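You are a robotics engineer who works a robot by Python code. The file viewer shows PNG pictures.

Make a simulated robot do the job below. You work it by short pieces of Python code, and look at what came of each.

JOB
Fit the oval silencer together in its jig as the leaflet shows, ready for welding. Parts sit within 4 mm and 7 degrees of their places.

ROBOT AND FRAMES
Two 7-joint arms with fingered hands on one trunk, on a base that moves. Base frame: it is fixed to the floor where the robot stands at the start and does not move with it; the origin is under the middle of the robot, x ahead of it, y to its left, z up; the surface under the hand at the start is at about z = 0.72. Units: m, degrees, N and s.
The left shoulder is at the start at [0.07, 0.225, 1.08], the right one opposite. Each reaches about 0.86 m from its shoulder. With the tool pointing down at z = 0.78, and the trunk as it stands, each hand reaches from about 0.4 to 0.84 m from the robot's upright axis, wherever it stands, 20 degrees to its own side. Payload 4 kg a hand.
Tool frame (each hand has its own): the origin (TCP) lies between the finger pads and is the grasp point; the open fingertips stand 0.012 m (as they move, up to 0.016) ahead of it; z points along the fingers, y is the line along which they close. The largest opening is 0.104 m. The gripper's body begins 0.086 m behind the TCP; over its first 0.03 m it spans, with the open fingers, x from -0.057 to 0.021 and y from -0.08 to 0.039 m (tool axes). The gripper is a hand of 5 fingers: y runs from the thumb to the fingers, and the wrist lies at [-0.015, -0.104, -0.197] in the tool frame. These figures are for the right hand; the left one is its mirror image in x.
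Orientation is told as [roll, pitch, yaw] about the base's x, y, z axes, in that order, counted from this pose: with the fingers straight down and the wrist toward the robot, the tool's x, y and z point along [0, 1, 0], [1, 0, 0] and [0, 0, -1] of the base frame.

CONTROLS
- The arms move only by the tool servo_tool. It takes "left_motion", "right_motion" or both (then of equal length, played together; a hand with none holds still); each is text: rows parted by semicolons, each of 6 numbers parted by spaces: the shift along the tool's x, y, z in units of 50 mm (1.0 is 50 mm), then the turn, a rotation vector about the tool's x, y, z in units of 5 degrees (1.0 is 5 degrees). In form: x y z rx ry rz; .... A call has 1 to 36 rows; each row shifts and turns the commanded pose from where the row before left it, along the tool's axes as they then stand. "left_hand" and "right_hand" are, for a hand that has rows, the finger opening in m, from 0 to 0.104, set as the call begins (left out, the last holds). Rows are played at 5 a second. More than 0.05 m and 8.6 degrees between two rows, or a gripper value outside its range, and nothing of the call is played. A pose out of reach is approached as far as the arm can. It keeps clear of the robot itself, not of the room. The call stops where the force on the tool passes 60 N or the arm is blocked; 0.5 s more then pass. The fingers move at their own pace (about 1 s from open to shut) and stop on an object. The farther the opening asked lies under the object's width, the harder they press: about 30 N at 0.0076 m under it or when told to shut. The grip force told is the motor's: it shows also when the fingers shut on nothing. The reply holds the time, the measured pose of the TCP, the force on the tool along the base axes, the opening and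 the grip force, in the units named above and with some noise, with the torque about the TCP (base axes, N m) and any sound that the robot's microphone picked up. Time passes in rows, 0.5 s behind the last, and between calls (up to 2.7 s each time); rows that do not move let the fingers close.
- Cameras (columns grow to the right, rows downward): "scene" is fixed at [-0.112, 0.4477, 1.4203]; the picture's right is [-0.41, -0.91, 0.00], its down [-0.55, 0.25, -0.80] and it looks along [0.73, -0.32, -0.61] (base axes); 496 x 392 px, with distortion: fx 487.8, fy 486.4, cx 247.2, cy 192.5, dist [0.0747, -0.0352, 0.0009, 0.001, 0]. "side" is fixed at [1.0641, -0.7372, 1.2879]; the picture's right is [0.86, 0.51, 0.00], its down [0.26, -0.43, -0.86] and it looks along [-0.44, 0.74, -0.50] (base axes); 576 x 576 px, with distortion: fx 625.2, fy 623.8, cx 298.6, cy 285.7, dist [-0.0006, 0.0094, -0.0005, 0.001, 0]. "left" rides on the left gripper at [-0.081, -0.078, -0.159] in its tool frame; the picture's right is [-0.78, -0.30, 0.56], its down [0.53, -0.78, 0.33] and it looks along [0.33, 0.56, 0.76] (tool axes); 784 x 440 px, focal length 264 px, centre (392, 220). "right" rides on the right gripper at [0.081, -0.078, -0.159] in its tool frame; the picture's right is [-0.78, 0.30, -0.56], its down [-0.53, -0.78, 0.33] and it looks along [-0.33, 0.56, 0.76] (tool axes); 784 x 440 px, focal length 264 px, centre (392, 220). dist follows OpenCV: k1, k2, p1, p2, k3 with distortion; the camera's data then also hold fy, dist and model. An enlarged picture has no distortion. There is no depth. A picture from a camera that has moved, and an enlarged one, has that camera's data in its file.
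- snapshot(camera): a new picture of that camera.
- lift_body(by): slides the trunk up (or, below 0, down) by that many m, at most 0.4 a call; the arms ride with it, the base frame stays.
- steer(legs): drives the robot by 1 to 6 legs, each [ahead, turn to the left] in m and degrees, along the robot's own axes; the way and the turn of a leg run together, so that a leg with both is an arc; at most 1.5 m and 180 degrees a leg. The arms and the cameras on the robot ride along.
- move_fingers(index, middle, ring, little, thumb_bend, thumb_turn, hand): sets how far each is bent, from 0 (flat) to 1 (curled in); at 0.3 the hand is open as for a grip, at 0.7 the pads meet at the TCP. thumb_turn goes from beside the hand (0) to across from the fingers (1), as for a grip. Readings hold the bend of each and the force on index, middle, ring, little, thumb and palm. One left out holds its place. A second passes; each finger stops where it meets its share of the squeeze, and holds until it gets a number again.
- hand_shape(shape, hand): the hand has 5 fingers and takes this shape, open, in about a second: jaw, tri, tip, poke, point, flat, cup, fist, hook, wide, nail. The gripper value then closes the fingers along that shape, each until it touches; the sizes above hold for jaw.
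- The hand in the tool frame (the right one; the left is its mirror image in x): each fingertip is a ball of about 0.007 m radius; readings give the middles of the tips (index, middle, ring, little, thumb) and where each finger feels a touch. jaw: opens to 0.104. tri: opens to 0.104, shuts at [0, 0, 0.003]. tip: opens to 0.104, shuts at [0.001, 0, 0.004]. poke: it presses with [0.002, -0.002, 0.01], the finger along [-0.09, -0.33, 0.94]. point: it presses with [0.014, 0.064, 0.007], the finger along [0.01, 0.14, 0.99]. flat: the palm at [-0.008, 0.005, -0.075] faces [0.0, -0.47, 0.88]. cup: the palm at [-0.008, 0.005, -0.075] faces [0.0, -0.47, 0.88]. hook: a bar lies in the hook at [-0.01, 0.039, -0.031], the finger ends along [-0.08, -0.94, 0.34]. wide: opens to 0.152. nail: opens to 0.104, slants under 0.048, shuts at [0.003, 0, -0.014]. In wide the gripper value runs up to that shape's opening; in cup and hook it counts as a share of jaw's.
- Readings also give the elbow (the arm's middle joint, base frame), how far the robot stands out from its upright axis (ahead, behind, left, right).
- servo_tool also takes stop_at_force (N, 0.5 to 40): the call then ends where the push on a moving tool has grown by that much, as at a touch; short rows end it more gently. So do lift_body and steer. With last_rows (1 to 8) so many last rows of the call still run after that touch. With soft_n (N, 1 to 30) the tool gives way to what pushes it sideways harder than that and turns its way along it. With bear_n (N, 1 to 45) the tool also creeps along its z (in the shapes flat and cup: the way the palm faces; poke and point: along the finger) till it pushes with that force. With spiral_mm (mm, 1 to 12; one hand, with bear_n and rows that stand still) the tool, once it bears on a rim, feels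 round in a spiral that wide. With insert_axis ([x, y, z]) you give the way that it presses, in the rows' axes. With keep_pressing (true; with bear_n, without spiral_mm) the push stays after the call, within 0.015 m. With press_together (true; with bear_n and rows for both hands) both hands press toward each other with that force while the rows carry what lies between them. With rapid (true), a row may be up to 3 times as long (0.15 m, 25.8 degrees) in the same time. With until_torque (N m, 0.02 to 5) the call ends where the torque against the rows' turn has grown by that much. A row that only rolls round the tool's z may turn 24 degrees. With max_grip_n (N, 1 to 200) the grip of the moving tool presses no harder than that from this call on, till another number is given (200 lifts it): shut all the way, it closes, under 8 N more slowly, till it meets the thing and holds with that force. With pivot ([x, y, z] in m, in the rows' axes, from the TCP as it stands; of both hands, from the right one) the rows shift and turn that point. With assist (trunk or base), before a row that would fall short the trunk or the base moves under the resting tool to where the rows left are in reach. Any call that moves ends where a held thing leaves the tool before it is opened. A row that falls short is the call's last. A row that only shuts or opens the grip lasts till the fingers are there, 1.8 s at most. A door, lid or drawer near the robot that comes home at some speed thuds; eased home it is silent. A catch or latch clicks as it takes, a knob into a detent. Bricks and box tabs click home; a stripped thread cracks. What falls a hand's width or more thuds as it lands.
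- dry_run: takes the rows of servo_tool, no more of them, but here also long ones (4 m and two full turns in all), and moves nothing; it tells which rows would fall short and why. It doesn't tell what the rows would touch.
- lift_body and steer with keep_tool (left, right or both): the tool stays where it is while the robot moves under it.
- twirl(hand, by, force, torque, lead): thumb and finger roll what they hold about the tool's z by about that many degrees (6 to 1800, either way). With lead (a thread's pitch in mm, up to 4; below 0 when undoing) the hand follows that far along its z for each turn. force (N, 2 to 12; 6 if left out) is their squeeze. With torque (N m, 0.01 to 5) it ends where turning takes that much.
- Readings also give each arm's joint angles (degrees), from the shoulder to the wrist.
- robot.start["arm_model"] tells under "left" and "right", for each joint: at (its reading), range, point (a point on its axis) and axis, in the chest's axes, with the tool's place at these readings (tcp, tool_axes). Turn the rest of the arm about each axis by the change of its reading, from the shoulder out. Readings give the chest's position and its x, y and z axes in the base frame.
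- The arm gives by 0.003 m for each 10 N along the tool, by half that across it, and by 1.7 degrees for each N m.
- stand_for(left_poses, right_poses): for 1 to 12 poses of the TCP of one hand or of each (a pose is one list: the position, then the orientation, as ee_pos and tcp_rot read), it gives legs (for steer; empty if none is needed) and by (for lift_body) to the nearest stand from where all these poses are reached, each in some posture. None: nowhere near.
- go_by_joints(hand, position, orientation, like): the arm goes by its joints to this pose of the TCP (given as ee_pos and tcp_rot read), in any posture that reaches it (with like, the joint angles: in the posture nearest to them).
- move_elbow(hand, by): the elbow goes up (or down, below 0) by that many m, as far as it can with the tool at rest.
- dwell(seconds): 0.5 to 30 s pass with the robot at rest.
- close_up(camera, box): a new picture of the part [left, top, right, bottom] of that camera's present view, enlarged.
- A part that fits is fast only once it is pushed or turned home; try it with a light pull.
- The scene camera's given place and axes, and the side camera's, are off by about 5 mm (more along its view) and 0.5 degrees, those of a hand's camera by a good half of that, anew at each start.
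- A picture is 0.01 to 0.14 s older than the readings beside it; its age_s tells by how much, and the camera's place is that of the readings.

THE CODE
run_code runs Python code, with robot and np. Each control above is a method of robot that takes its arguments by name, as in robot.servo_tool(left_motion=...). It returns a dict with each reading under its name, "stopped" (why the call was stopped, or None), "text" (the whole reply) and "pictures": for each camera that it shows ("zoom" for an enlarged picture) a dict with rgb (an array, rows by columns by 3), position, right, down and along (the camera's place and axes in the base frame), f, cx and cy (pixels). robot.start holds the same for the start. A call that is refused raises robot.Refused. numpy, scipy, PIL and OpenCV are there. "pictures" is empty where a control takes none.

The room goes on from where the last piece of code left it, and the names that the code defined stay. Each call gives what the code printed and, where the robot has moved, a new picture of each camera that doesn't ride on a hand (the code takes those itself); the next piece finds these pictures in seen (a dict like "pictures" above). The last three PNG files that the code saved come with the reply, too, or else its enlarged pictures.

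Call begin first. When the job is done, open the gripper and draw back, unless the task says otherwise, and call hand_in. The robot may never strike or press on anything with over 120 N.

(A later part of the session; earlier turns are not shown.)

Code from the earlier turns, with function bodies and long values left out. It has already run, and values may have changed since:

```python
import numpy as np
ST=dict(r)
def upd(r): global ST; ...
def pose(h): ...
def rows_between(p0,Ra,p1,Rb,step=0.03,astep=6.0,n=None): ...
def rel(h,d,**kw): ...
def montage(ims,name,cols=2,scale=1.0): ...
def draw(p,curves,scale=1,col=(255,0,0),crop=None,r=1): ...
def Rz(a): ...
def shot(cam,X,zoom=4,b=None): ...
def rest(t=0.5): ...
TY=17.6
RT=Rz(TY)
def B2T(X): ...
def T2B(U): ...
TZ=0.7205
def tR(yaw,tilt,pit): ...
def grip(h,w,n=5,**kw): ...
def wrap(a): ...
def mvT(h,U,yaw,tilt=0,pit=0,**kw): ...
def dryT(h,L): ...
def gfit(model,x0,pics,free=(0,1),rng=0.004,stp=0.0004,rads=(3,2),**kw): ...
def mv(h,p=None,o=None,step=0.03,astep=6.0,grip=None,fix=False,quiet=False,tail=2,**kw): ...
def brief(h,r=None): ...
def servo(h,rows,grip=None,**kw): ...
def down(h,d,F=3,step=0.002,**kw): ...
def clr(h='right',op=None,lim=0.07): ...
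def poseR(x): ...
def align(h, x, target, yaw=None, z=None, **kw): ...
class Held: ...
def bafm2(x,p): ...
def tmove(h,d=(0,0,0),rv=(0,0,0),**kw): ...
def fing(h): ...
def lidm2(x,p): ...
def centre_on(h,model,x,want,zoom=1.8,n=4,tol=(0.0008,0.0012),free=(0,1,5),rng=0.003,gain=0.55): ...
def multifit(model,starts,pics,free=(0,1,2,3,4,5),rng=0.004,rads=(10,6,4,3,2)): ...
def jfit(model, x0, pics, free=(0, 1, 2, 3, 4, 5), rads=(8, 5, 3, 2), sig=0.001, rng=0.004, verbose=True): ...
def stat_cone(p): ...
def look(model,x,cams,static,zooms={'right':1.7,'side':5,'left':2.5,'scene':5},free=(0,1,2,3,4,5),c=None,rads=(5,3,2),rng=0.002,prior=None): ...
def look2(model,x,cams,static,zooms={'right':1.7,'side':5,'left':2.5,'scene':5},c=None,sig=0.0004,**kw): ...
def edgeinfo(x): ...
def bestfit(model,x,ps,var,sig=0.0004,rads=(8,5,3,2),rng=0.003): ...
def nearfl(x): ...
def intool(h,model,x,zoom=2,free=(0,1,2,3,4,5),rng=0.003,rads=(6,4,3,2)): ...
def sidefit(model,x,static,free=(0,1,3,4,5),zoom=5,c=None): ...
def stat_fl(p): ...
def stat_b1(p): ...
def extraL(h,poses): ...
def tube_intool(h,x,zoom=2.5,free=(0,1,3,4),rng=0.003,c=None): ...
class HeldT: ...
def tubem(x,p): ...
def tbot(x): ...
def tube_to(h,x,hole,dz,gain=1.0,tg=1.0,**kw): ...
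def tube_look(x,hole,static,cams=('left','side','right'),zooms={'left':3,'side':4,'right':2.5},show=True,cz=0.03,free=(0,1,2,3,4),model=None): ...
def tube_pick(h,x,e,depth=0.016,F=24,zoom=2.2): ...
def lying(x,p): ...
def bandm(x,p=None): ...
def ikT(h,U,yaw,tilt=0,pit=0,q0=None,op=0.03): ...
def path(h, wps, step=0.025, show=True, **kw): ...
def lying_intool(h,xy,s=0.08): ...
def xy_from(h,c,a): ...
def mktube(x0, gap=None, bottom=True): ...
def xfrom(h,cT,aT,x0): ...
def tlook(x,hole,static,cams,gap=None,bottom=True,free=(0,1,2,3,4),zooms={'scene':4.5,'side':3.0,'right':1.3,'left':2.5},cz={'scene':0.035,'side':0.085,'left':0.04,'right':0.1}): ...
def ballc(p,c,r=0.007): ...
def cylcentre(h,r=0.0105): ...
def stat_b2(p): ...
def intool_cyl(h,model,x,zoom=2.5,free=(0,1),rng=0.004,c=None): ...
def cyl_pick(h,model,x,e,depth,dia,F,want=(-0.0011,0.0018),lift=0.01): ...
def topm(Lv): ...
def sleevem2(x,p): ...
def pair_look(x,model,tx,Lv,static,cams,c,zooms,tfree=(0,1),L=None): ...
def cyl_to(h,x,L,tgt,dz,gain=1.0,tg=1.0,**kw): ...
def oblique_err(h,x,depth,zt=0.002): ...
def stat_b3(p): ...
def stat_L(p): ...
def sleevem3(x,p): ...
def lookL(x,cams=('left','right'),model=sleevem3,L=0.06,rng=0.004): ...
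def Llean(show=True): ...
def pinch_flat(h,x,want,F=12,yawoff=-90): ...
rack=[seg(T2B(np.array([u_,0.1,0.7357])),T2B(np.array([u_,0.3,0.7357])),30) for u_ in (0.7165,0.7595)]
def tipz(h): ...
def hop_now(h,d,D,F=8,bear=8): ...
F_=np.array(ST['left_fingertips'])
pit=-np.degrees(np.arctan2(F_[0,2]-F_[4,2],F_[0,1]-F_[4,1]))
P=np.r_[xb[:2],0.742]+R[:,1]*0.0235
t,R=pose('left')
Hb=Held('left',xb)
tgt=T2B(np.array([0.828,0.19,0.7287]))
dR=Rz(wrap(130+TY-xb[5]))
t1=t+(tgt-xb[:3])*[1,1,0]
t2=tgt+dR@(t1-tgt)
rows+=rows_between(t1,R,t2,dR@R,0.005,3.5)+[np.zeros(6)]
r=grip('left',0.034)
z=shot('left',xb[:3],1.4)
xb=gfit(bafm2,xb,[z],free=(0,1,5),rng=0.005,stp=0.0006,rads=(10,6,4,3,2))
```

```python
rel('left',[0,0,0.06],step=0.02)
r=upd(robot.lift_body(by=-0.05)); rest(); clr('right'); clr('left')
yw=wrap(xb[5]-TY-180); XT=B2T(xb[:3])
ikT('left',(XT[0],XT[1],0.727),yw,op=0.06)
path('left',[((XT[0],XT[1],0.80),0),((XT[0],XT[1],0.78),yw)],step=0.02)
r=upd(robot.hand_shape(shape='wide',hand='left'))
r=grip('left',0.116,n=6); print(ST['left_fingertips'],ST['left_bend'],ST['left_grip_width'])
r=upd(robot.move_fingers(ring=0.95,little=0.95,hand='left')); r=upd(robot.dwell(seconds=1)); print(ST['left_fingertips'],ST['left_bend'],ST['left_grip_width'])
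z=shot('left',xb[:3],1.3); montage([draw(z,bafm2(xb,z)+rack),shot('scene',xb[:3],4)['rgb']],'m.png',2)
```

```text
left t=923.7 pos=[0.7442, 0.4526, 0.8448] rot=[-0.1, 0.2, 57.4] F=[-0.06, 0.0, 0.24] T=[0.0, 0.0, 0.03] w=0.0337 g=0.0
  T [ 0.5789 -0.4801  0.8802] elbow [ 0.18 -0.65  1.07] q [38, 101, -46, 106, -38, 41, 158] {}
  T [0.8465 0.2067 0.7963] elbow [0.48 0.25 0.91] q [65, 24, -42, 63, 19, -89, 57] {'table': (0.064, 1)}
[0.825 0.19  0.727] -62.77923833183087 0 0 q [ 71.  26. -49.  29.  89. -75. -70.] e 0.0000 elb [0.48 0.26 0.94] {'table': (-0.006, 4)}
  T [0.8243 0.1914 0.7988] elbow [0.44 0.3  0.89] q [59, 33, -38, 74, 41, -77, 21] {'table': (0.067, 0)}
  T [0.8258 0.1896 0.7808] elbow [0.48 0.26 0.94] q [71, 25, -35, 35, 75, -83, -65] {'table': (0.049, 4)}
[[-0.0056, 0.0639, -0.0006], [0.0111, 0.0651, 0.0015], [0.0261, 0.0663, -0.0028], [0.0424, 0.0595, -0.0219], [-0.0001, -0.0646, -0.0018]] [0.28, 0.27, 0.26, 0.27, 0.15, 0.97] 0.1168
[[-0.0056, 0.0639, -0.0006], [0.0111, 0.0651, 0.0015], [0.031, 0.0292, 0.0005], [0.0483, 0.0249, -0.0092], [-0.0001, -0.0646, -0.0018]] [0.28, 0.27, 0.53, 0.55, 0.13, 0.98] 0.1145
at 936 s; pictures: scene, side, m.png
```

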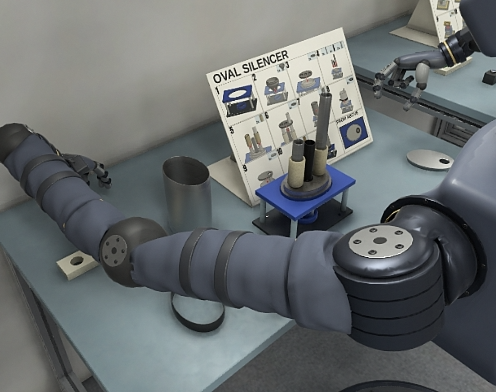

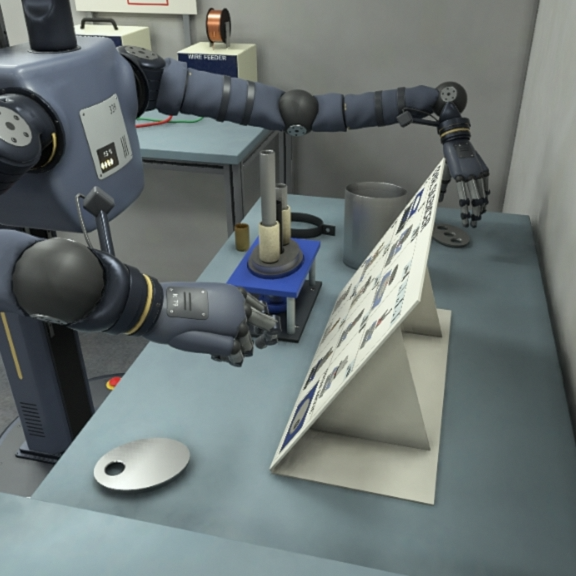

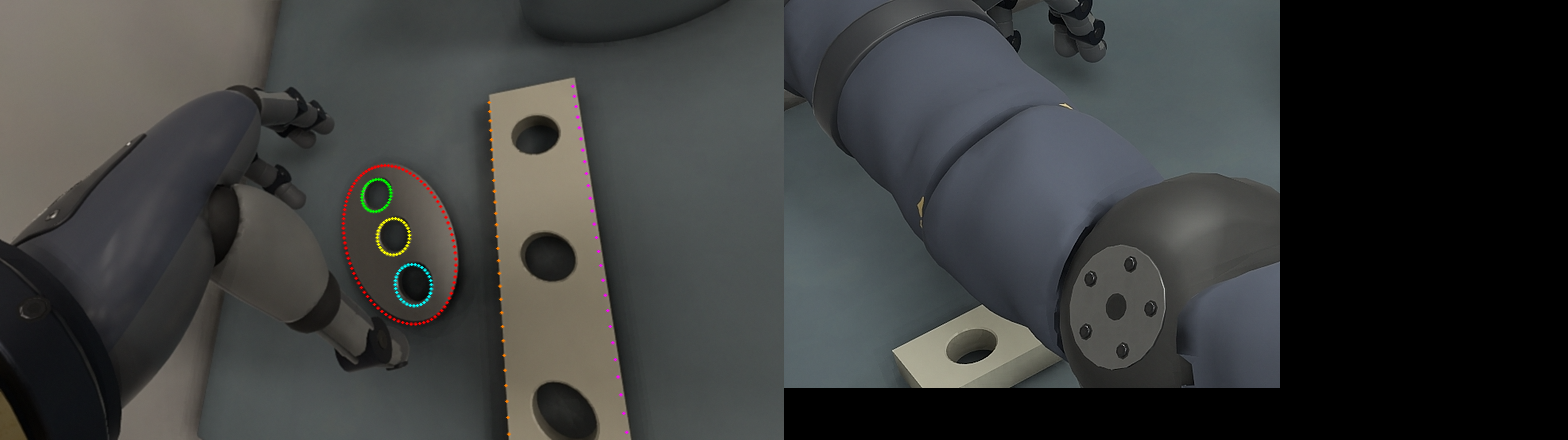

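```python
for k in range(4):
    r=upd(robot.move_fingers(ring=0.95,little=0.95,index=0.285,middle=0.285,thumb_bend=0.22,hand='left')); print(ST['left_fingertips'],ST['left_bend'],ST['left_grip_width'])
    if ST['left_bend'][2]>0.88 and k>=1: break
```

```text
[[-0.0061, 0.0584, 0.003], [0.0104, 0.0625, 0.0043], [0.0282, 0.01, -0.0049], [0.0406, 0.009, -0.0116], [-0.0005, -0.0652, -0.0002]] [0.31, 0.28, 0.71, 0.7, 0.26, 0.97] 0.1078
[[-0.0058, 0.0549, 0.0039], [0.0104, 0.0625, 0.0043], [0.0247, -0.0071, -0.0157], [0.036, -0.0075, -0.0195], [-0.0009, -0.0657, -0.0015]] [0.32, 0.28, 0.78, 0.77, 0.24, 0.97] 0.106
[[-0.0056, 0.0558, 0.0038], [0.0104, 0.0625, 0.0043], [0.0233, -0.0181, -0.0301], [0.0326, -0.0142, -0.0272], [-0.0009, -0.0657, -0.0015]] [0.32, 0.28, 0.85, 0.81, 0.24, 0.97] 0.1065
[[-0.0065, 0.06, 0.0023], [0.0104, 0.0625, 0.0043], [0.0232, -0.0216, -0.0404], [0.0339, -0.0176, -0.0342], [-0.0009, -0.0657, -0.0015]] [0.28, 0.28, 0.89, 0.84, 0.25, 0.97] 0.1122
at 941 s; pictures: scene, side
```

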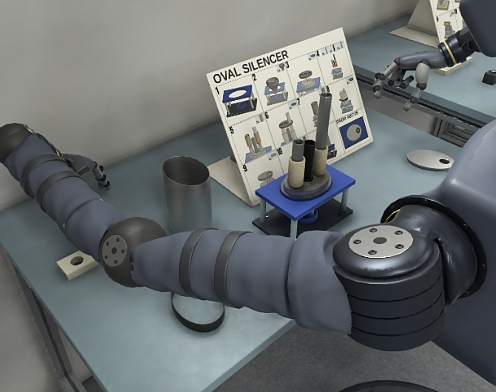

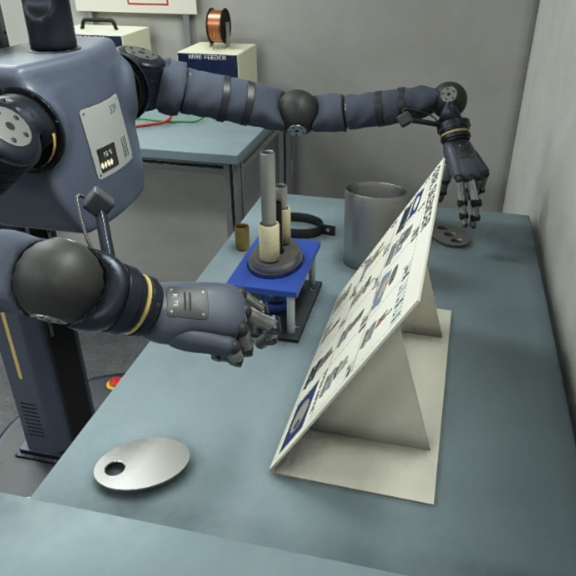

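```python
Rw=RT@tR(yw+1.5,5,-3.6); cw=np.array([-0.0005,-0.0036,0.001])
def go_w(dz,x,**kw): return mv('left',np.r_[x[:2],0.7275+dz]-Rw@cw,Rw,**kw)
go_w(0.03,xb,step=0.01); go_w(0.013,xb,step=0.005,fix=True); clr('left')
for k in range(4):
    z=shot('left',xb[:3],1.5); xb=gfit(bafm2,xb,[z],free=(0,1,5),rng=0.003,stp=0.0005,rads=(5,3,2),verbose=False)
    t,R=pose('left'); dd=np.r_[xb[:2]-(t+R@cw)[:2],0]; print(R.T@dd*1000, xb[5]-TY-180-yw)
    if np.linalg.norm(dd)<0.001 or k==3: break
    rel('left',dd*0.6,quiet=True)
print(ST['left_fingertips'])
r=down('left',0.012,F=3,step=0.002); fing('left')
r=servo('left',[np.zeros(6)]*8,bear_n=10,keep_pressing=True); tipz('left'); fing('left')
z=shot('left',xb[:3],1.5); montage([draw(z,bafm2(xb,z)),shot('side',xb[:3],6)['rgb']],'m.png',2)
```

```text
left t=942.5 pos=[0.7323, 0.4269, 0.758] rot=[5.0, -3.5, -43.6] F=[0.17, -0.09, 0.14] T=[0.01, 0.0, 0.05] w=0.1122 g=0.0
left t=945.3 pos=[0.7325, 0.428, 0.7415] rot=[5.0, -3.5, -43.6] F=[0.44, 0.16, -0.3] T=[0.01, -0.01, -0.02] w=0.1122 g=0.0
  T [0.8276 0.1865 0.7415] elbow [0.46 0.28 0.9 ] q [62, 28, -32, 45, 76, -75, -65] {'table': (0.007, 4)}
[-2.7778 -0.798  -0.292 ] 0.0919507039069174
[1.0287 0.8122 0.1399] 0.19407015209969813
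[1.6996 0.2526 0.1642] 0.2148392052610575
[-1.4723 -0.5006 -0.1595] -0.14483357136805353
[[-0.0065, 0.06, 0.0023], [0.0104, 0.0625, 0.0043], [0.0239, -0.0136, -0.0533], [0.0345, -0.0141, -0.0587], [-0.0009, -0.0657, -0.0015]]
left t=949.5 pos=[0.732, 0.4285, 0.7307] rot=[4.9, -3.5, -43.6] F=[0.2, -0.9, 1.6] T=[0.04, 0.04, 0.02] w=0.1133 g=0.3
  ff [0.0, 0.0, 0.1, 0.1, 1.0, 0.0] bend [0.28, 0.28, 0.95, 0.95, 0.23, 0.97] I[-6.5, 60.0, 2.3]/None M[10.4, 62.5, 4.3]/None T[0.6, -67.4, -1.6]/[0.1, -62.1, 2.4]
   tips above table 7.1 5.4 TCP z 0.7272 pit -3.1 Fz 9.7 lever along y -0.066
  ff [0.0, 0.0, 0.1, 0.1, 10.0, 0.0] bend [0.28, 0.28, 0.95, 0.95, 0.16, 0.97] I[-6.5, 60.0, 2.3]/None M[10.4, 62.5, 4.3]/None T[1.0, -68.7, -2.3]/[0.1, -67.0, 3.1]
at 952 s; pictures: scene, side, m.png
```

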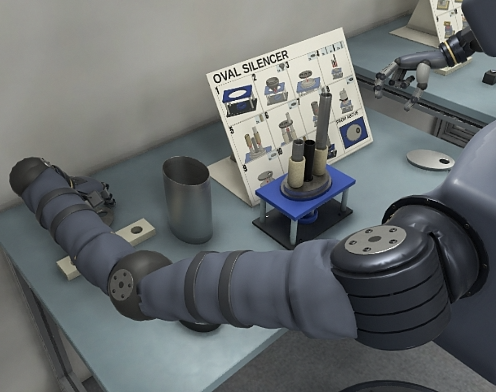

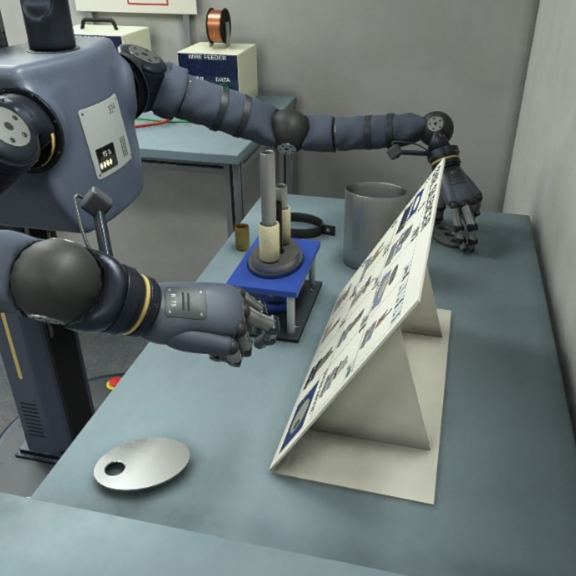

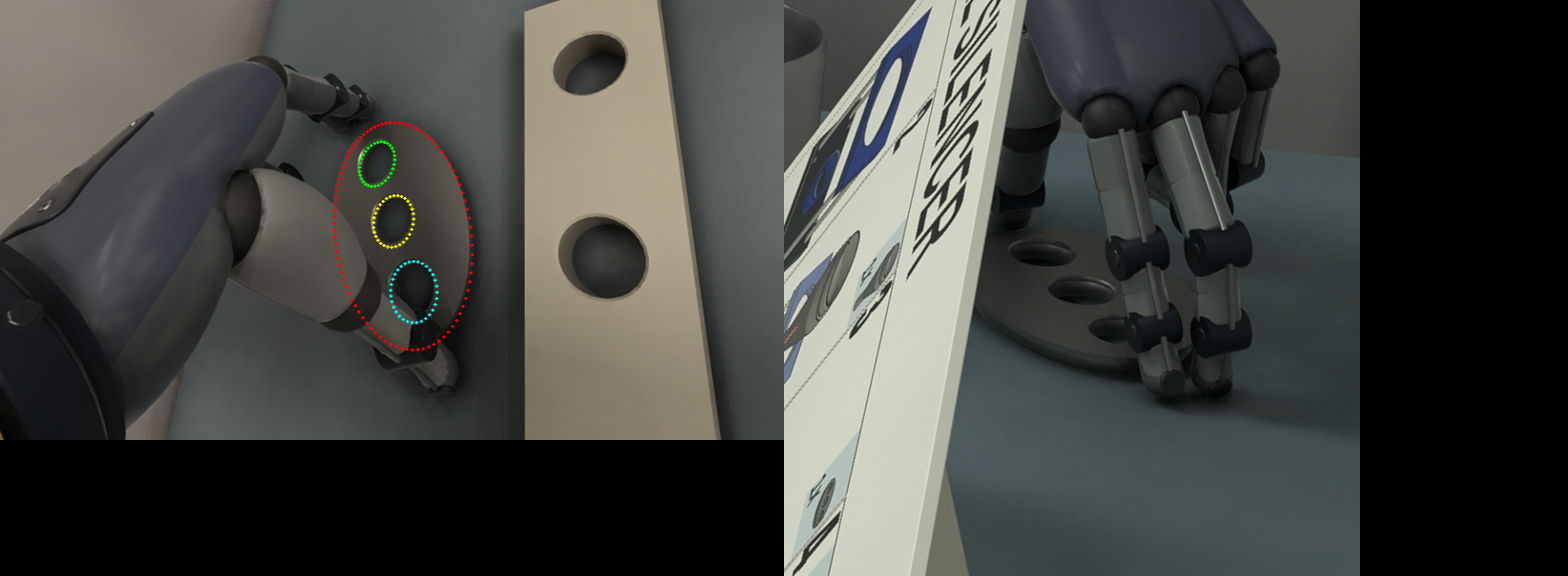

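```python
rel('left',[0,0,0.008],step=0.004); t,R=pose('left'); mv('left',np.r_[t[:2],0.745],R)
for k in range(3):
    r=upd(robot.move_fingers(index=0.23,middle=0.25,thumb_bend=0.325,hand='left')); print(ST['left_fingertips'],ST['left_bend'],ST['left_grip_width'])
r=upd(robot.dwell(seconds=1.5)); print(ST['left_fingertips'],ST['left_bend'],ST['left_grip_width'])
montage([shot('left',xb[:3],1.5)['rgb'],shot('side',xb[:3],5)['rgb']],'m.png',2)
```

```text
left t=952.5 pos=[0.7321, 0.428, 0.7297] rot=[5.0, -3.5, -43.7] F=[-0.04, -0.49, 2.04] T=[0.13, 0.1, 0.02] w=0.1129 g=1.2
left t=953.1 pos=[0.7331, 0.4278, 0.744] rot=[5.0, -3.9, -43.8] F=[0.25, 0.15, 0.29] T=[0.04, -0.01, 0.0] w=0.1110 g=0.1
[[-0.0072, 0.0565, 0.0029], [0.0109, 0.0677, 0.0034], [0.0239, -0.0136, -0.0533], [0.0345, -0.0141, -0.0587], [0.0013, -0.0567, 0.002]] [0.3, 0.25, 0.95, 0.95, 0.34, 0.98] 0.1002
[[-0.0061, 0.055, 0.0041], [0.0109, 0.0677, 0.0034], [0.0239, -0.0136, -0.0533], [0.0345, -0.0141, -0.0587], [0.0013, -0.0567, 0.002]] [0.32, 0.25, 0.95, 0.95, 0.33, 0.97] 0.0967
[[-0.0064, 0.0541, 0.0041], [0.0109, 0.0677, 0.0034], [0.0239, -0.0136, -0.0533], [0.0345, -0.0141, -0.0587], [0.0013, -0.0567, 0.002]] [0.33, 0.25, 0.95, 0.95, 0.33, 0.97] 0.0961
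[[-0.0064, 0.0541, 0.0041], [0.0109, 0.0677, 0.0034], [0.0239, -0.0136, -0.0533], [0.0345, -0.0141, -0.0587], [0.0013, -0.0567, 0.002]] [0.33, 0.25, 0.95, 0.95, 0.33, 0.97] 0.0961
at 958 s; pictures: scene, side, m.png
```

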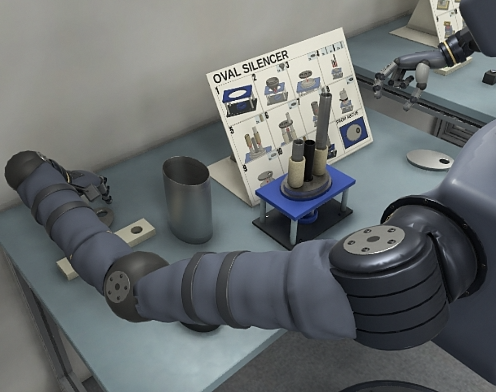

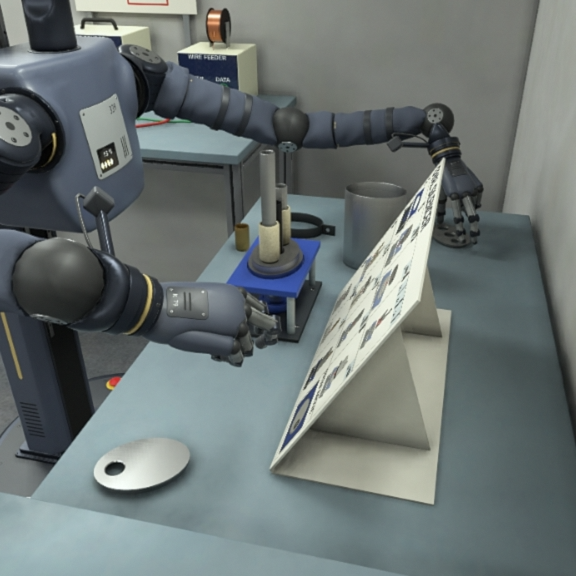

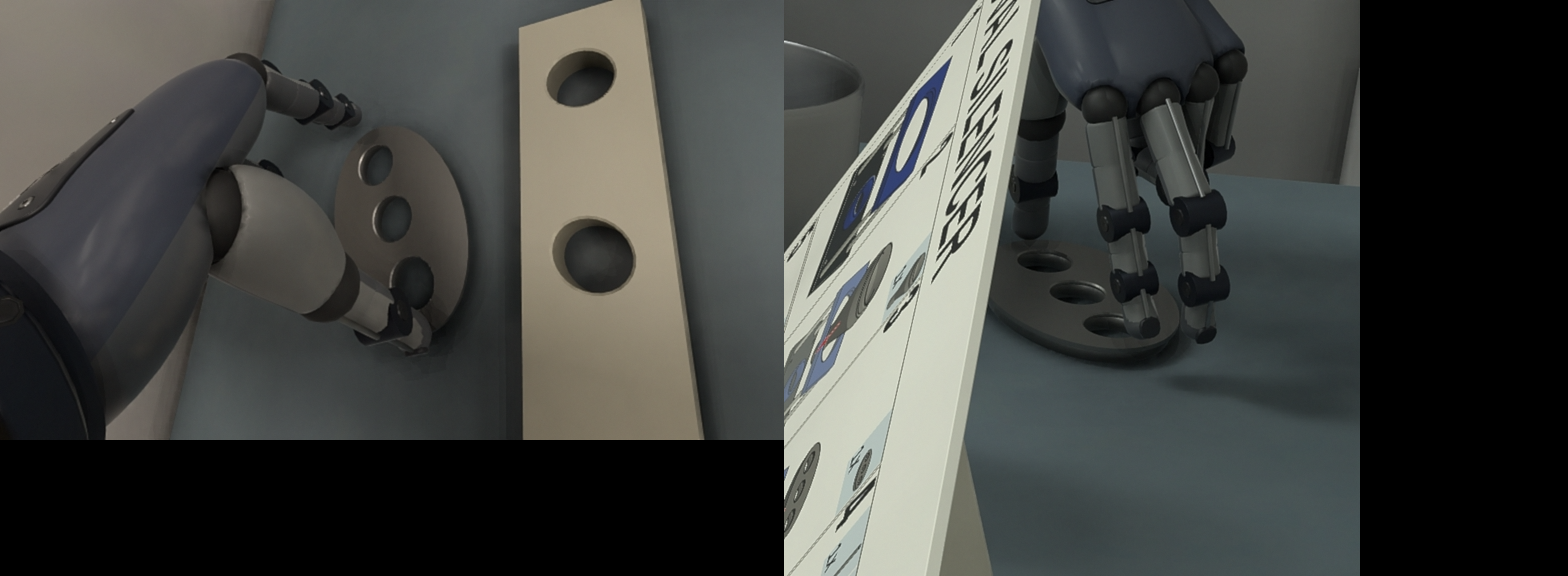

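```python
for v_ in (0.23,0.15,0.15):
    r=upd(robot.move_fingers(index=v_,hand='left')); print(v_,ST['left_fingertips'][0],ST['left_fingertips'][1],ST['left_fingertips'][4],ST['left_bend'],ST['left_grip_width'])
print(r['text'][:1500])
```

```text
0.23 [-0.0064, 0.0541, 0.0041] [0.0109, 0.0677, 0.0034] [0.0013, -0.0567, 0.002] [0.33, 0.25, 0.95, 0.95, 0.33, 0.97] 0.0961
0.15 [-0.0078, 0.0513, 0.0049] [0.0109, 0.0677, 0.0034] [0.0013, -0.0567, 0.002] [0.34, 0.25, 0.95, 0.95, 0.32, 0.98] 0.0939
0.15 [-0.0078, 0.0513, 0.0049] [0.0109, 0.0677, 0.0034] [0.0013, -0.0567, 0.002] [0.34, 0.25, 0.95, 0.95, 0.32, 0.98] 0.0939
clock: 960.4
left_ee_pos: [0.7332, 0.4281, 0.7437]
left_tcp_rot: [5.0, -3.9, -43.8]
left_ft_force: [-0.4, -0.1, -0.7]
left_mean force: [0.1, 0.12, -0.12]
left_wrist_torque: [0.0, 0.02, -0.01]
left_grip_width: 0.0939
left_grip_force: 0.0
left_shape: fingers
left_bend: [0.34, 0.25, 0.95, 0.95, 0.32, 0.98]
left_finger forces: [0.0, 0.0, 0.1, 0.1, 0.1, 0.1]
left_fingertips: [[-0.0078, 0.0513, 0.0049], [0.0109, 0.0677, 0.0034], [0.0239, -0.0136, -0.0533], [0.0345, -0.0141, -0.0587], [0.0013, -0.0567, 0.002]]
left_joint angles: [62.2, 27.7, -31.8, 44.6, 75.3, -75.6, -65.1]
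left_elbow: [0.358, 0.3968, 0.8987]
right_ee_pos: [0.6968, -0.282, 0.8784]
right_tcp_rot: [30.4, -9.8, 32.5]
right_ft_force: [0.2, 1.2, -0.5]
right_mean force: [0.19, -0.08, 0.0]
right_wrist_torque: [0.01, -0.02, -0.01]
right_grip_width: 0.055
right_grip_force: 0.0
right_shape: tri
right_bend: [0.49, 0.49, 0.95, 0.96, 0.49, 1.0]
right_finger forces: [0.0, 0.1, 0.1, 0.0, 0.0, 0.0]
right_fingertips: [[0.0085, 0.0342, 0.0034], [-0.0089, 0.0353, 0.0041], [-0.025, -0.0071, -0.0547], [-0.0361, -0.0086, -0.0623], [0.0004, -0.0354, 0.0039]]
right_joint angles: [38.5, 100.6, -46.3, 106.4, -38.1, 41.4, 157.5]
right_elbow: [0.3641, -0.5632, 1.0689]
trunk travel left (down, up): [-0.52, 0.42]
robot x, y, heading: [0.1475, -0.0589, 17.9]
stands out: [0.763, 0.27, 0.445, 0.613]
chest position: [0.1469, -0.0563, 1.0251]
chest axes: [[0.952, 0.3062, -0.0002], [-0.3062, 0.952, 0.0001], [0.0002, 0.0, 1.0]]
at 960 s; pictures: scene, side
```

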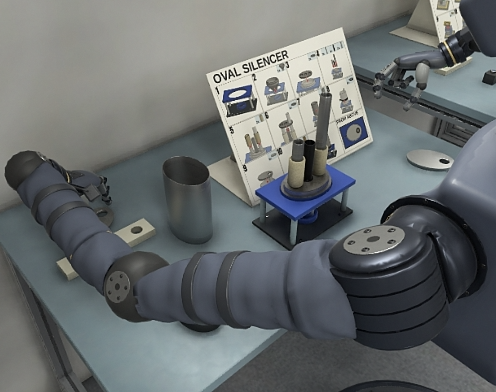

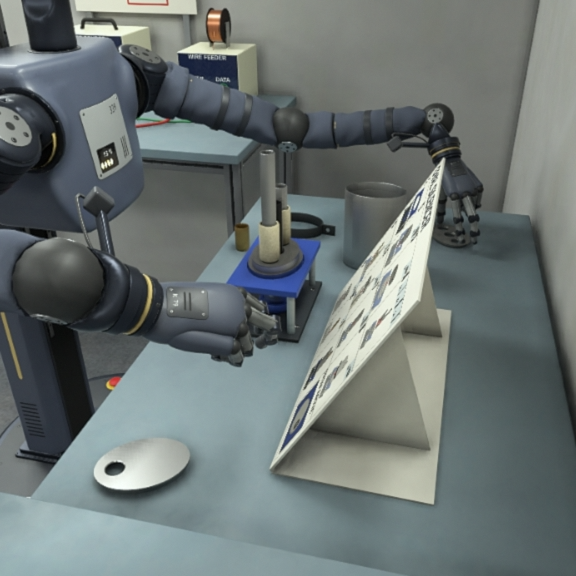

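```python
rel('left',[0,0,0.012])
r=upd(robot.hand_shape(shape='wide',hand='left')); r=grip('left',0.111,n=6); print(ST['left_fingertips'],ST['left_bend'],ST['left_grip_width'])
Rw=RT@tR(yw+1.2,3,-1.6); cw=np.array([0.0002,0.0011,0.003])
go_w(0.015,xb,step=0.005,fix=True)
for k in range(5):
    z=shot('left',xb[:3],1.5); xb=gfit(bafm2,xb,[z],free=(0,1,5),rng=0.003,stp=0.0005,rads=(5,3,2),verbose=False)
    t,R=pose('left'); dd=np.r_[xb[:2]-(t+R@cw)[:2],0]; print(R.T@dd*1000, xb[5]-TY-180-yw)
    if np.linalg.norm(dd)<0.0011 or k==4: break
    rel('left',dd*0.45,quiet=True)
r=down('left',0.016,F=3,step=0.002); fing('left'); tipz('left')
z=shot('left',xb[:3],1.5); montage([draw(z,bafm2(xb,z)),shot('side',xb[:3],6)['rgb']],'m.png',2)
```

```text
left t=961.1 pos=[0.7323, 0.4278, 0.756] rot=[5.0, -3.9, -43.8] F=[0.05, -0.18, 0.15] T=[-0.02, 0.0, 0.01] w=0.0939 g=0.1
[[-0.0059, 0.0626, 0.0006], [0.0098, 0.0642, 0.002], [0.0272, 0.0634, -0.0026], [0.0435, 0.0599, -0.0228], [-0.0003, -0.0627, -0.0003]] [0.29, 0.28, 0.28, 0.27, 0.38, 0.97] 0.1112
left t=966.8 pos=[0.7253, 0.4279, 0.7461] rot=[2.6, -1.8, -44.2] F=[0.07, 0.32, -0.1] T=[0.01, 0.02, -0.02] w=0.1112 g=0.1
[2.299  0.6387 0.1245] -0.35629561227696627
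[1.5421 0.0629 0.072 ] -0.30851407147460463
[0.4091 0.6152 0.0379] -0.5627809336165512
left t=970.3 pos=[0.7263, 0.4286, 0.7306] rot=[2.6, -1.8, -44.2] F=[-0.2, 0.3, 0.4] T=[-0.01, 0.01, -0.02] w=0.1112 g=0.1
  ff [0.1, 0.0, 0.0, 0.0, 0.0, 0.0] bend [0.29, 0.28, 0.28, 0.27, 0.38, 0.97] I[-5.9, 62.6, 0.6]/None M[9.8, 64.2, 2.0]/None T[-0.3, -62.7, -0.3]/None
   tips above table 11.2 8.4 TCP z 0.7306 pit -1.8 Fz 0.4 lever along y -0.000
at 970 s; pictures: scene, side, m.png
```

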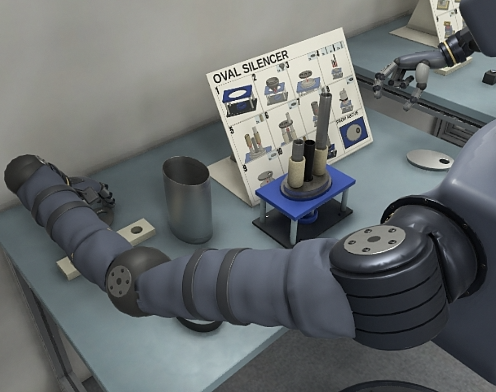

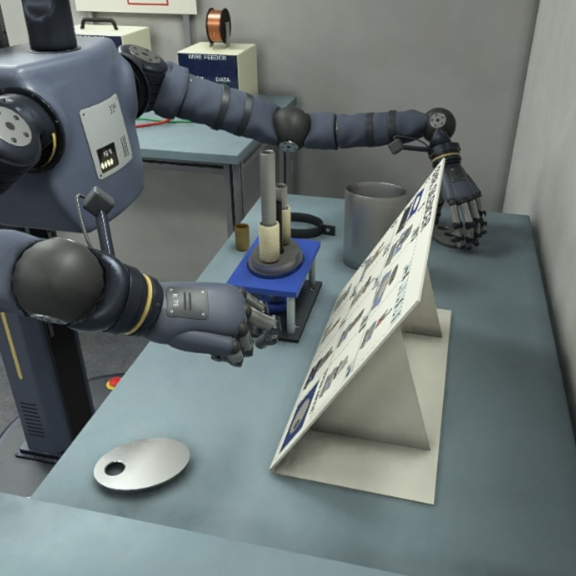

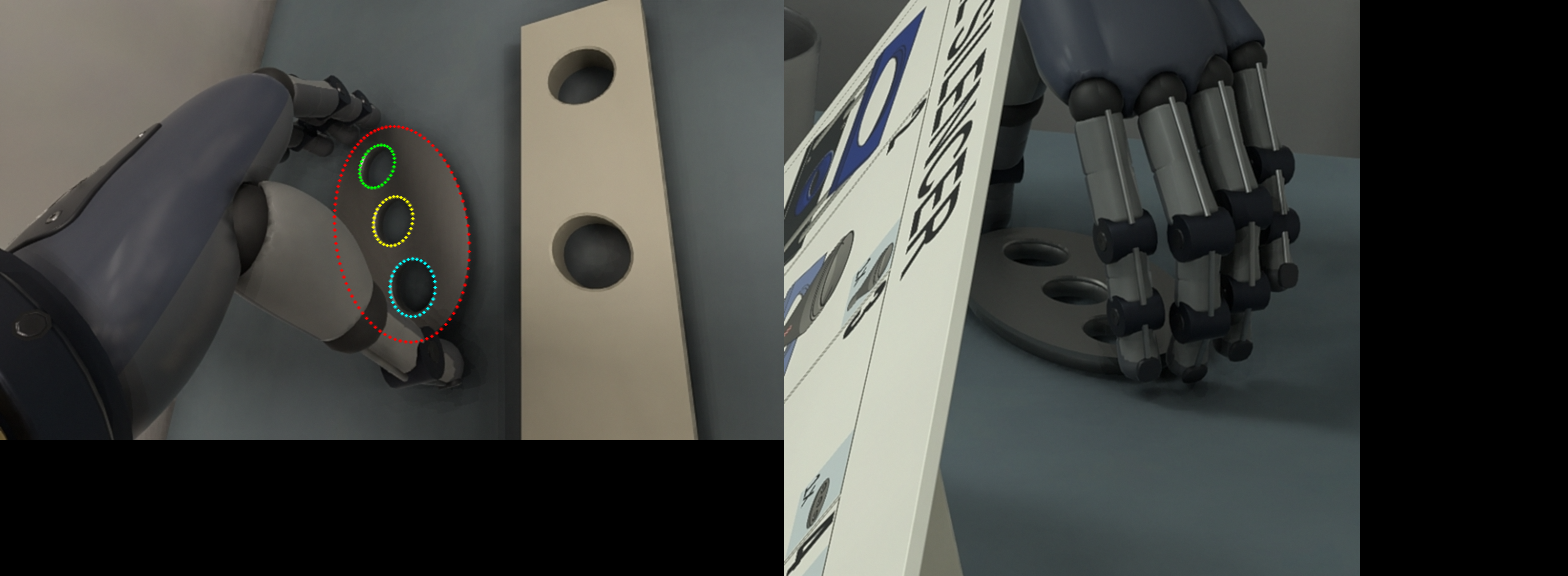

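```python
import inspect
print(pose('left'))
print(xb, yw)
```

```text
(array([0.7263, 0.4286, 0.7306]), array([[ 0.6954,  0.7166,  0.0541],
       [ 0.7172, -0.6968,  0.0106],
       [ 0.0453,  0.0314, -0.9985]]))
[  0.7282   0.4288   0.7287   0.       0.     134.258    0.053    0.037    0.032    0.0117] -62.77923833183087
at 970 s; pictures: none, as the robot has not moved
```

```python
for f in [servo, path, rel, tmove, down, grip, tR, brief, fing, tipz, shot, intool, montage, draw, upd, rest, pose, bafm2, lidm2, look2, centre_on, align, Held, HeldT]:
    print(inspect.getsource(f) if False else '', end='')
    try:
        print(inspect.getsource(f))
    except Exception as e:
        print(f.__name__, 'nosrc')
r=robot.snapshot(camera='left')
from PIL import Image
Image.fromarray(r['pictures']['left']['rgb']).resize((1568,880)).save('a.png')
```

```text
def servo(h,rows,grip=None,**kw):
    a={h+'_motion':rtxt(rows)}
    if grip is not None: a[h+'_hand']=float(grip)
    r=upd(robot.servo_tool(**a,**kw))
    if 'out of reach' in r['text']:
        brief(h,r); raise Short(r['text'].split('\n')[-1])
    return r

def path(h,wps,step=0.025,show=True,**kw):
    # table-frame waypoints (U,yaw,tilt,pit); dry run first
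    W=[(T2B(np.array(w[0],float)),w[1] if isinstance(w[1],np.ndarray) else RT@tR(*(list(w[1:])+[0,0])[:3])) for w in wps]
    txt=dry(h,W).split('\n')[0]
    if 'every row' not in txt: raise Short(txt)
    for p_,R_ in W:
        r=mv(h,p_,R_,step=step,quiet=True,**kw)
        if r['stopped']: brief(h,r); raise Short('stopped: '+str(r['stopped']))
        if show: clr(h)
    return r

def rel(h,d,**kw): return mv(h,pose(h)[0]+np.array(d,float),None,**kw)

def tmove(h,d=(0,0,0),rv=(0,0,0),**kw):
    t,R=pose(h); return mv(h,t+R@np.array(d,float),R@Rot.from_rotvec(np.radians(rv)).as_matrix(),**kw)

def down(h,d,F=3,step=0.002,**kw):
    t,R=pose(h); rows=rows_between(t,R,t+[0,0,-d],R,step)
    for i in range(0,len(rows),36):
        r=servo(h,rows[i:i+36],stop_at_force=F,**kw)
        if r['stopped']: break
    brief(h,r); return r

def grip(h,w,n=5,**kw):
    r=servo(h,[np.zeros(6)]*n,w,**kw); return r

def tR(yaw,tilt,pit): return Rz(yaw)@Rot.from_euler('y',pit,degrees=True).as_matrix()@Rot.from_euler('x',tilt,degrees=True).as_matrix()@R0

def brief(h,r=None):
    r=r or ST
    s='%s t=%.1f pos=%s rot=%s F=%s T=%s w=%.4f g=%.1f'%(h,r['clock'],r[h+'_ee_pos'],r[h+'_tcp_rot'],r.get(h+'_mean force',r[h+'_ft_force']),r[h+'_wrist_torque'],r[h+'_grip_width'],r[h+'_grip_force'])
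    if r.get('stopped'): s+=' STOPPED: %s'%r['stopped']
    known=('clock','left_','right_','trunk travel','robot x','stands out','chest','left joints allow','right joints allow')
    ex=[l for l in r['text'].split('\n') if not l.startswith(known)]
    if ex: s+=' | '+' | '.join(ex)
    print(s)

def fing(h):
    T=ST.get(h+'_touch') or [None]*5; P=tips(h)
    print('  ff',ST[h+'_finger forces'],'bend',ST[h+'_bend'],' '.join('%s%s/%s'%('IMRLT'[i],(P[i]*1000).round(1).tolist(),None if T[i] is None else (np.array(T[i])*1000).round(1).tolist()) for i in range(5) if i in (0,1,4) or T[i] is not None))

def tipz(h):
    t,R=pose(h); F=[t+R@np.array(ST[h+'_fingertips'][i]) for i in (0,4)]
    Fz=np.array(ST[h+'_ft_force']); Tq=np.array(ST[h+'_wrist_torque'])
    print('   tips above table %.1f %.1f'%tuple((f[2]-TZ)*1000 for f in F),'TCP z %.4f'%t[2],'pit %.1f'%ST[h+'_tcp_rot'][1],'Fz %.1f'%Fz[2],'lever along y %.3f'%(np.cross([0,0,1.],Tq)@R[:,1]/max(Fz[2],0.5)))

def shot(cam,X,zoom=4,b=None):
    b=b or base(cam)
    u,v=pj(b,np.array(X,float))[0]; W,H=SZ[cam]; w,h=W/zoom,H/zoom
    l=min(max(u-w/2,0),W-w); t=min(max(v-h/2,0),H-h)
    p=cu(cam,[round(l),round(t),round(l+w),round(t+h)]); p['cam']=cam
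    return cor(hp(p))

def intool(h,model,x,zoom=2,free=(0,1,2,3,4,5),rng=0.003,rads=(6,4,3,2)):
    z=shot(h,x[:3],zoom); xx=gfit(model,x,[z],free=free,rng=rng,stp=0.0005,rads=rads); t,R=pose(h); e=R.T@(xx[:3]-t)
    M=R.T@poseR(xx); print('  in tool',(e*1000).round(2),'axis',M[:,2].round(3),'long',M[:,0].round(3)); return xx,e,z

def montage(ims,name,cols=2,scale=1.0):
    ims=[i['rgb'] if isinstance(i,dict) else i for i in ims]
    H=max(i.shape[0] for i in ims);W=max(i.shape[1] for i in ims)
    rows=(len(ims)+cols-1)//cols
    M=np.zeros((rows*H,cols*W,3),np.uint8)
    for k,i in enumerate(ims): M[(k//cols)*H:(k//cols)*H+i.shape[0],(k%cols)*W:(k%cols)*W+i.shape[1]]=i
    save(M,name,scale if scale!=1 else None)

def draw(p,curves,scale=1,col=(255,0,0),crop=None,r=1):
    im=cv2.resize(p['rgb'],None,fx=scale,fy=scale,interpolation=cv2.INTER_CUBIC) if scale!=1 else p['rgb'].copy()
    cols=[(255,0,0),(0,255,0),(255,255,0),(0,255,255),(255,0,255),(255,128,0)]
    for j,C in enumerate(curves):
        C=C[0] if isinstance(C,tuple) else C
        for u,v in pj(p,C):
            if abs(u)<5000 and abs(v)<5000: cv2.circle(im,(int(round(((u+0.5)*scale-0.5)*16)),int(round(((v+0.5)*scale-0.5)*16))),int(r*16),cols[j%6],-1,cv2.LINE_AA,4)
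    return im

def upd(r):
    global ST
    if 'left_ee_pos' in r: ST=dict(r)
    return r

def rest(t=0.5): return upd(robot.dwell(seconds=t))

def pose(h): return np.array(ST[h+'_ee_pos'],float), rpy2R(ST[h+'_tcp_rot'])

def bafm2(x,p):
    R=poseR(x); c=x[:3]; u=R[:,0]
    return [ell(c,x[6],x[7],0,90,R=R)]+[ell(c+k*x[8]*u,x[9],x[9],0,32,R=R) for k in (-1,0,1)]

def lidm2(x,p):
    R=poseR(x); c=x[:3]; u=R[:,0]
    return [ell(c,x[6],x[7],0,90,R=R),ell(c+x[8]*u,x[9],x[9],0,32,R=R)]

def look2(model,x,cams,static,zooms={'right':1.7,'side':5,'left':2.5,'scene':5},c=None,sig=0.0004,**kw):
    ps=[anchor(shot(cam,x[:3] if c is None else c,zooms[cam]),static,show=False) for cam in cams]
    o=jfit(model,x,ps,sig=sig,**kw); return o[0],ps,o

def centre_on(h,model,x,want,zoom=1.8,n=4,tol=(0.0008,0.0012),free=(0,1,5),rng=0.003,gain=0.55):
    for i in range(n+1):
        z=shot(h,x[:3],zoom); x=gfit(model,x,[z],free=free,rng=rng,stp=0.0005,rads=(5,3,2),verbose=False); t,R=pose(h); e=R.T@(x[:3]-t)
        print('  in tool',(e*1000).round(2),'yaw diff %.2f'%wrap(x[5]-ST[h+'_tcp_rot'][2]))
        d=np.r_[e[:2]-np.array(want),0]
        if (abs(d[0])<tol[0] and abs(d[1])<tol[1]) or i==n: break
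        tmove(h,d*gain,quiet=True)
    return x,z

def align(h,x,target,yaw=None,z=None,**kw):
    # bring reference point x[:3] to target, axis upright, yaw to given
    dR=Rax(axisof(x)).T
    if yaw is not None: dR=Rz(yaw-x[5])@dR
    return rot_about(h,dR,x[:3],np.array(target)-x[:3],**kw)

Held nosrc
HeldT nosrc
at 970 s; pictures: a.png
```

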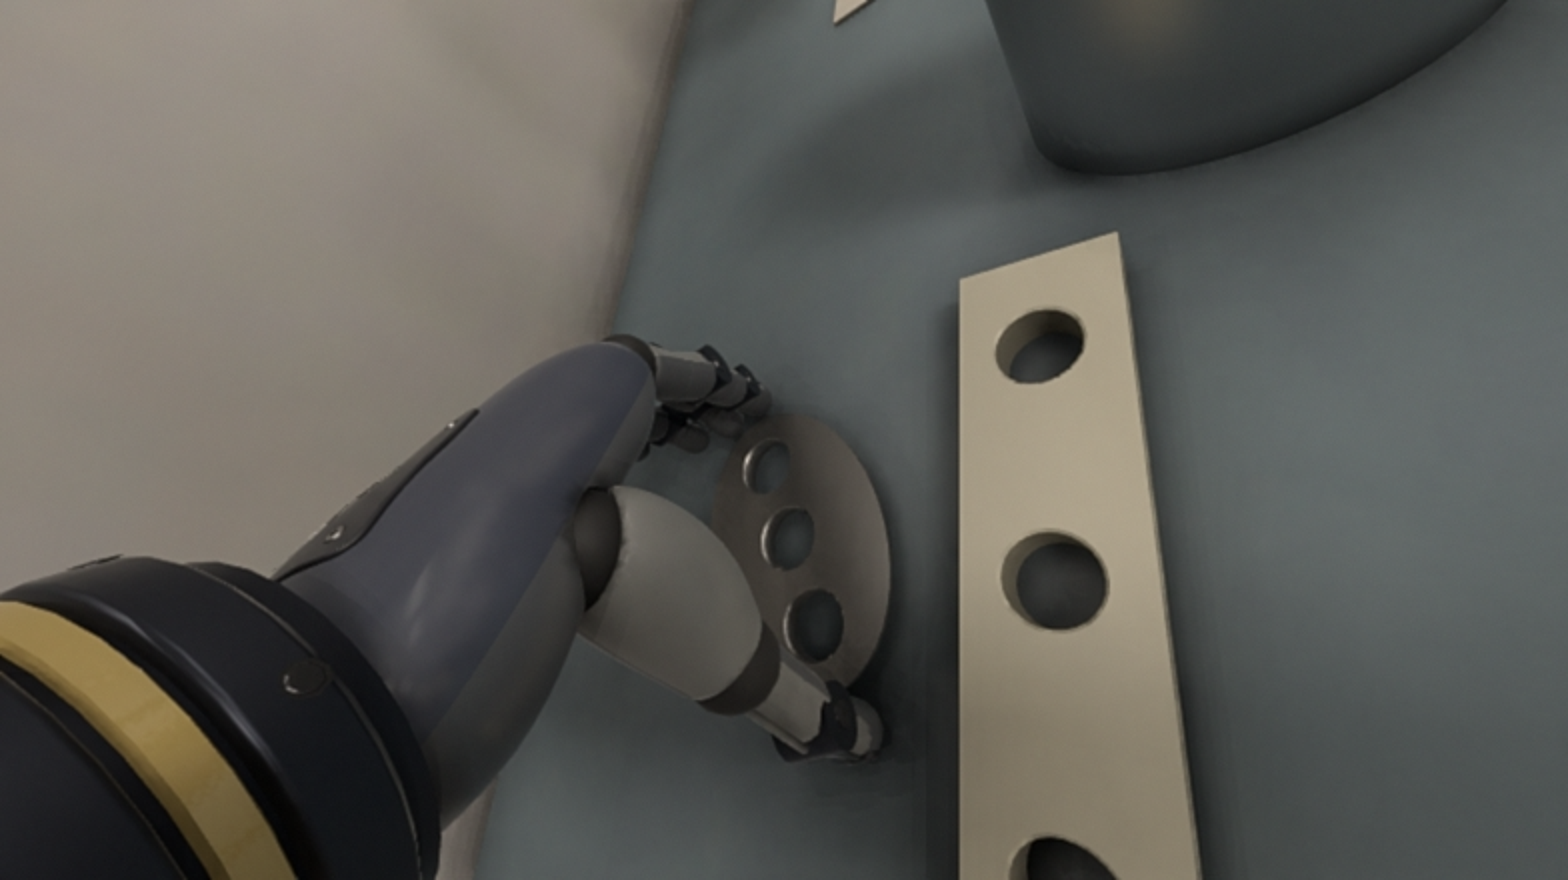

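```python
r=rest(0.5); brief('left'); fing('left'); tipz('left')
def tipsT(h):
    t,R=pose(h); P=np.array(ST[h+'_fingertips']); W=t+P@R.T
    print('   tip heights',((W[:,2]-TZ)*1000).round(1))
    return W
W=tipsT('left')
Rb=poseR(xb); print(((W-xb[:3])@Rb*1000).round(1))
r=grip('left',0.107,4,max_grip_n=12); brief('left'); fing('left'); W=tipsT('left'); print(((W-xb[:3])@Rb*1000).round(1))
```

```text
left t=970.8 pos=[0.7264, 0.4285, 0.7304] rot=[2.6, -1.8, -44.2] F=[-0.12, 0.14, 0.02] T=[-0.01, -0.01, -0.01] w=0.1112 g=0.1
  ff [0.0, 0.0, 0.0, 0.0, 0.1, 0.0] bend [0.29, 0.28, 0.28, 0.27, 0.38, 0.97] I[-5.9, 62.6, 0.6]/None M[9.8, 64.2, 2.0]/None T[-0.3, -62.7, -0.3]/None
   tips above table 11.0 8.2 TCP z 0.7304 pit -1.8 Fz -0.1 lever along y 0.028
   tip heights [11.  10.4 15.7 35.8  8.2]
[[-61.7   5.7   2.8]
 [-62.9 -10.1   2.2]
 [-61.4 -27.3   7.5]
 [-57.8 -42.1  27.6]
 [ 63.7   3.5   0. ]]
left t=972.7 pos=[0.7266, 0.4286, 0.7336] rot=[2.8, -2.3, -44.2] F=[-0.1, -0.04, 2.24] T=[-0.13, -0.16, 0.02] w=0.0978 g=0.7
  ff [1.8, 2.5, 0.0, 0.0, 1.0, 0.0] bend [0.31, 0.32, 0.37, 0.37, 0.34, 0.97] I[-5.5, 58.7, 3.4]/[-4.9, 55.0, 7.4] M[10.7, 56.8, 3.5]/[10.1, 53.1, 7.6] T[0.1, -56.3, 1.3]/[0.7, -50.9, 2.9]
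   tip heights [11.8 12.4 16.6 33.2  9.5]
[[-57.9   5.    3.6]
 [-55.6 -11.1   4.2]
 [-49.  -27.4   8.4]
 [-48.5 -42.9  25. ]
 [ 57.2   2.6   1.3]]
at 973 s; pictures: scene, side
```

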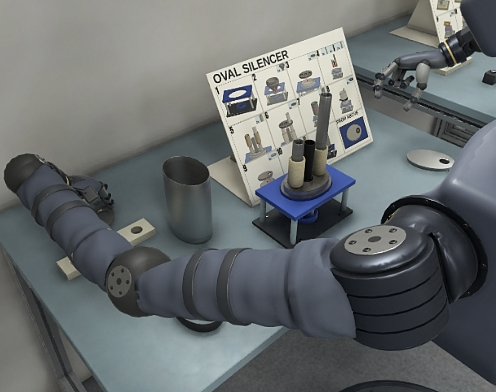

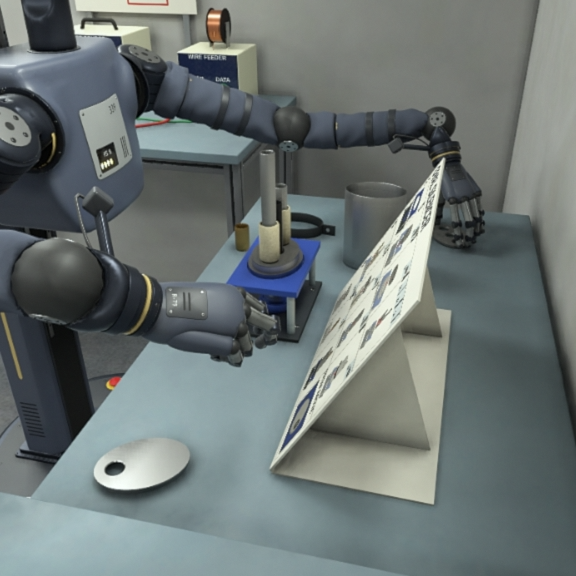

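```python
r=grip('left',0.122,5); brief('left'); fing('left'); W=tipsT('left'); print(((W-xb[:3])@Rb*1000).round(1))
xx,e,z=intool('left',bafm2,xb,zoom=2,free=(0,1,5))
print(xx-xb)
montage([draw(z,bafm2(xx,z),scale=1.5)],'a.png',cols=1)
```

```text
left t=975.1 pos=[0.7277, 0.4275, 0.7346] rot=[2.8, -2.7, -44.3] F=[-0.05, 0.04, 0.47] T=[-0.02, 0.02, 0.02] w=0.1182 g=0.1
  ff [0.0, 0.0, 0.0, 0.0, 0.0, 0.0] bend [0.23, 0.25, 0.24, 0.19, 0.0, 0.98] I[-6.0, 66.9, -0.4]/None M[10.7, 68.3, -0.6]/None T[-0.8, -68.7, -3.6]/None
   tip heights [17.4 18.4 23.8 44.2 14.4]
[[-67.5   5.6   9.2]
 [-68.4 -11.1  10.2]
 [-67.5 -28.2  15.6]
 [-63.  -41.6  36. ]
 [ 68.2   4.    6.2]]
 pic 0 inl 98/186 med 0.27;
  in tool [2.39 2.79 6.16] axis [ 0.049  0.047 -0.998] long [ 0.029 -0.999 -0.046]
[ 0.0036 -0.0015  0.      0.      0.     -0.089   0.      0.      0.      0.    ]
at 975 s; pictures: scene, side, a.png
```

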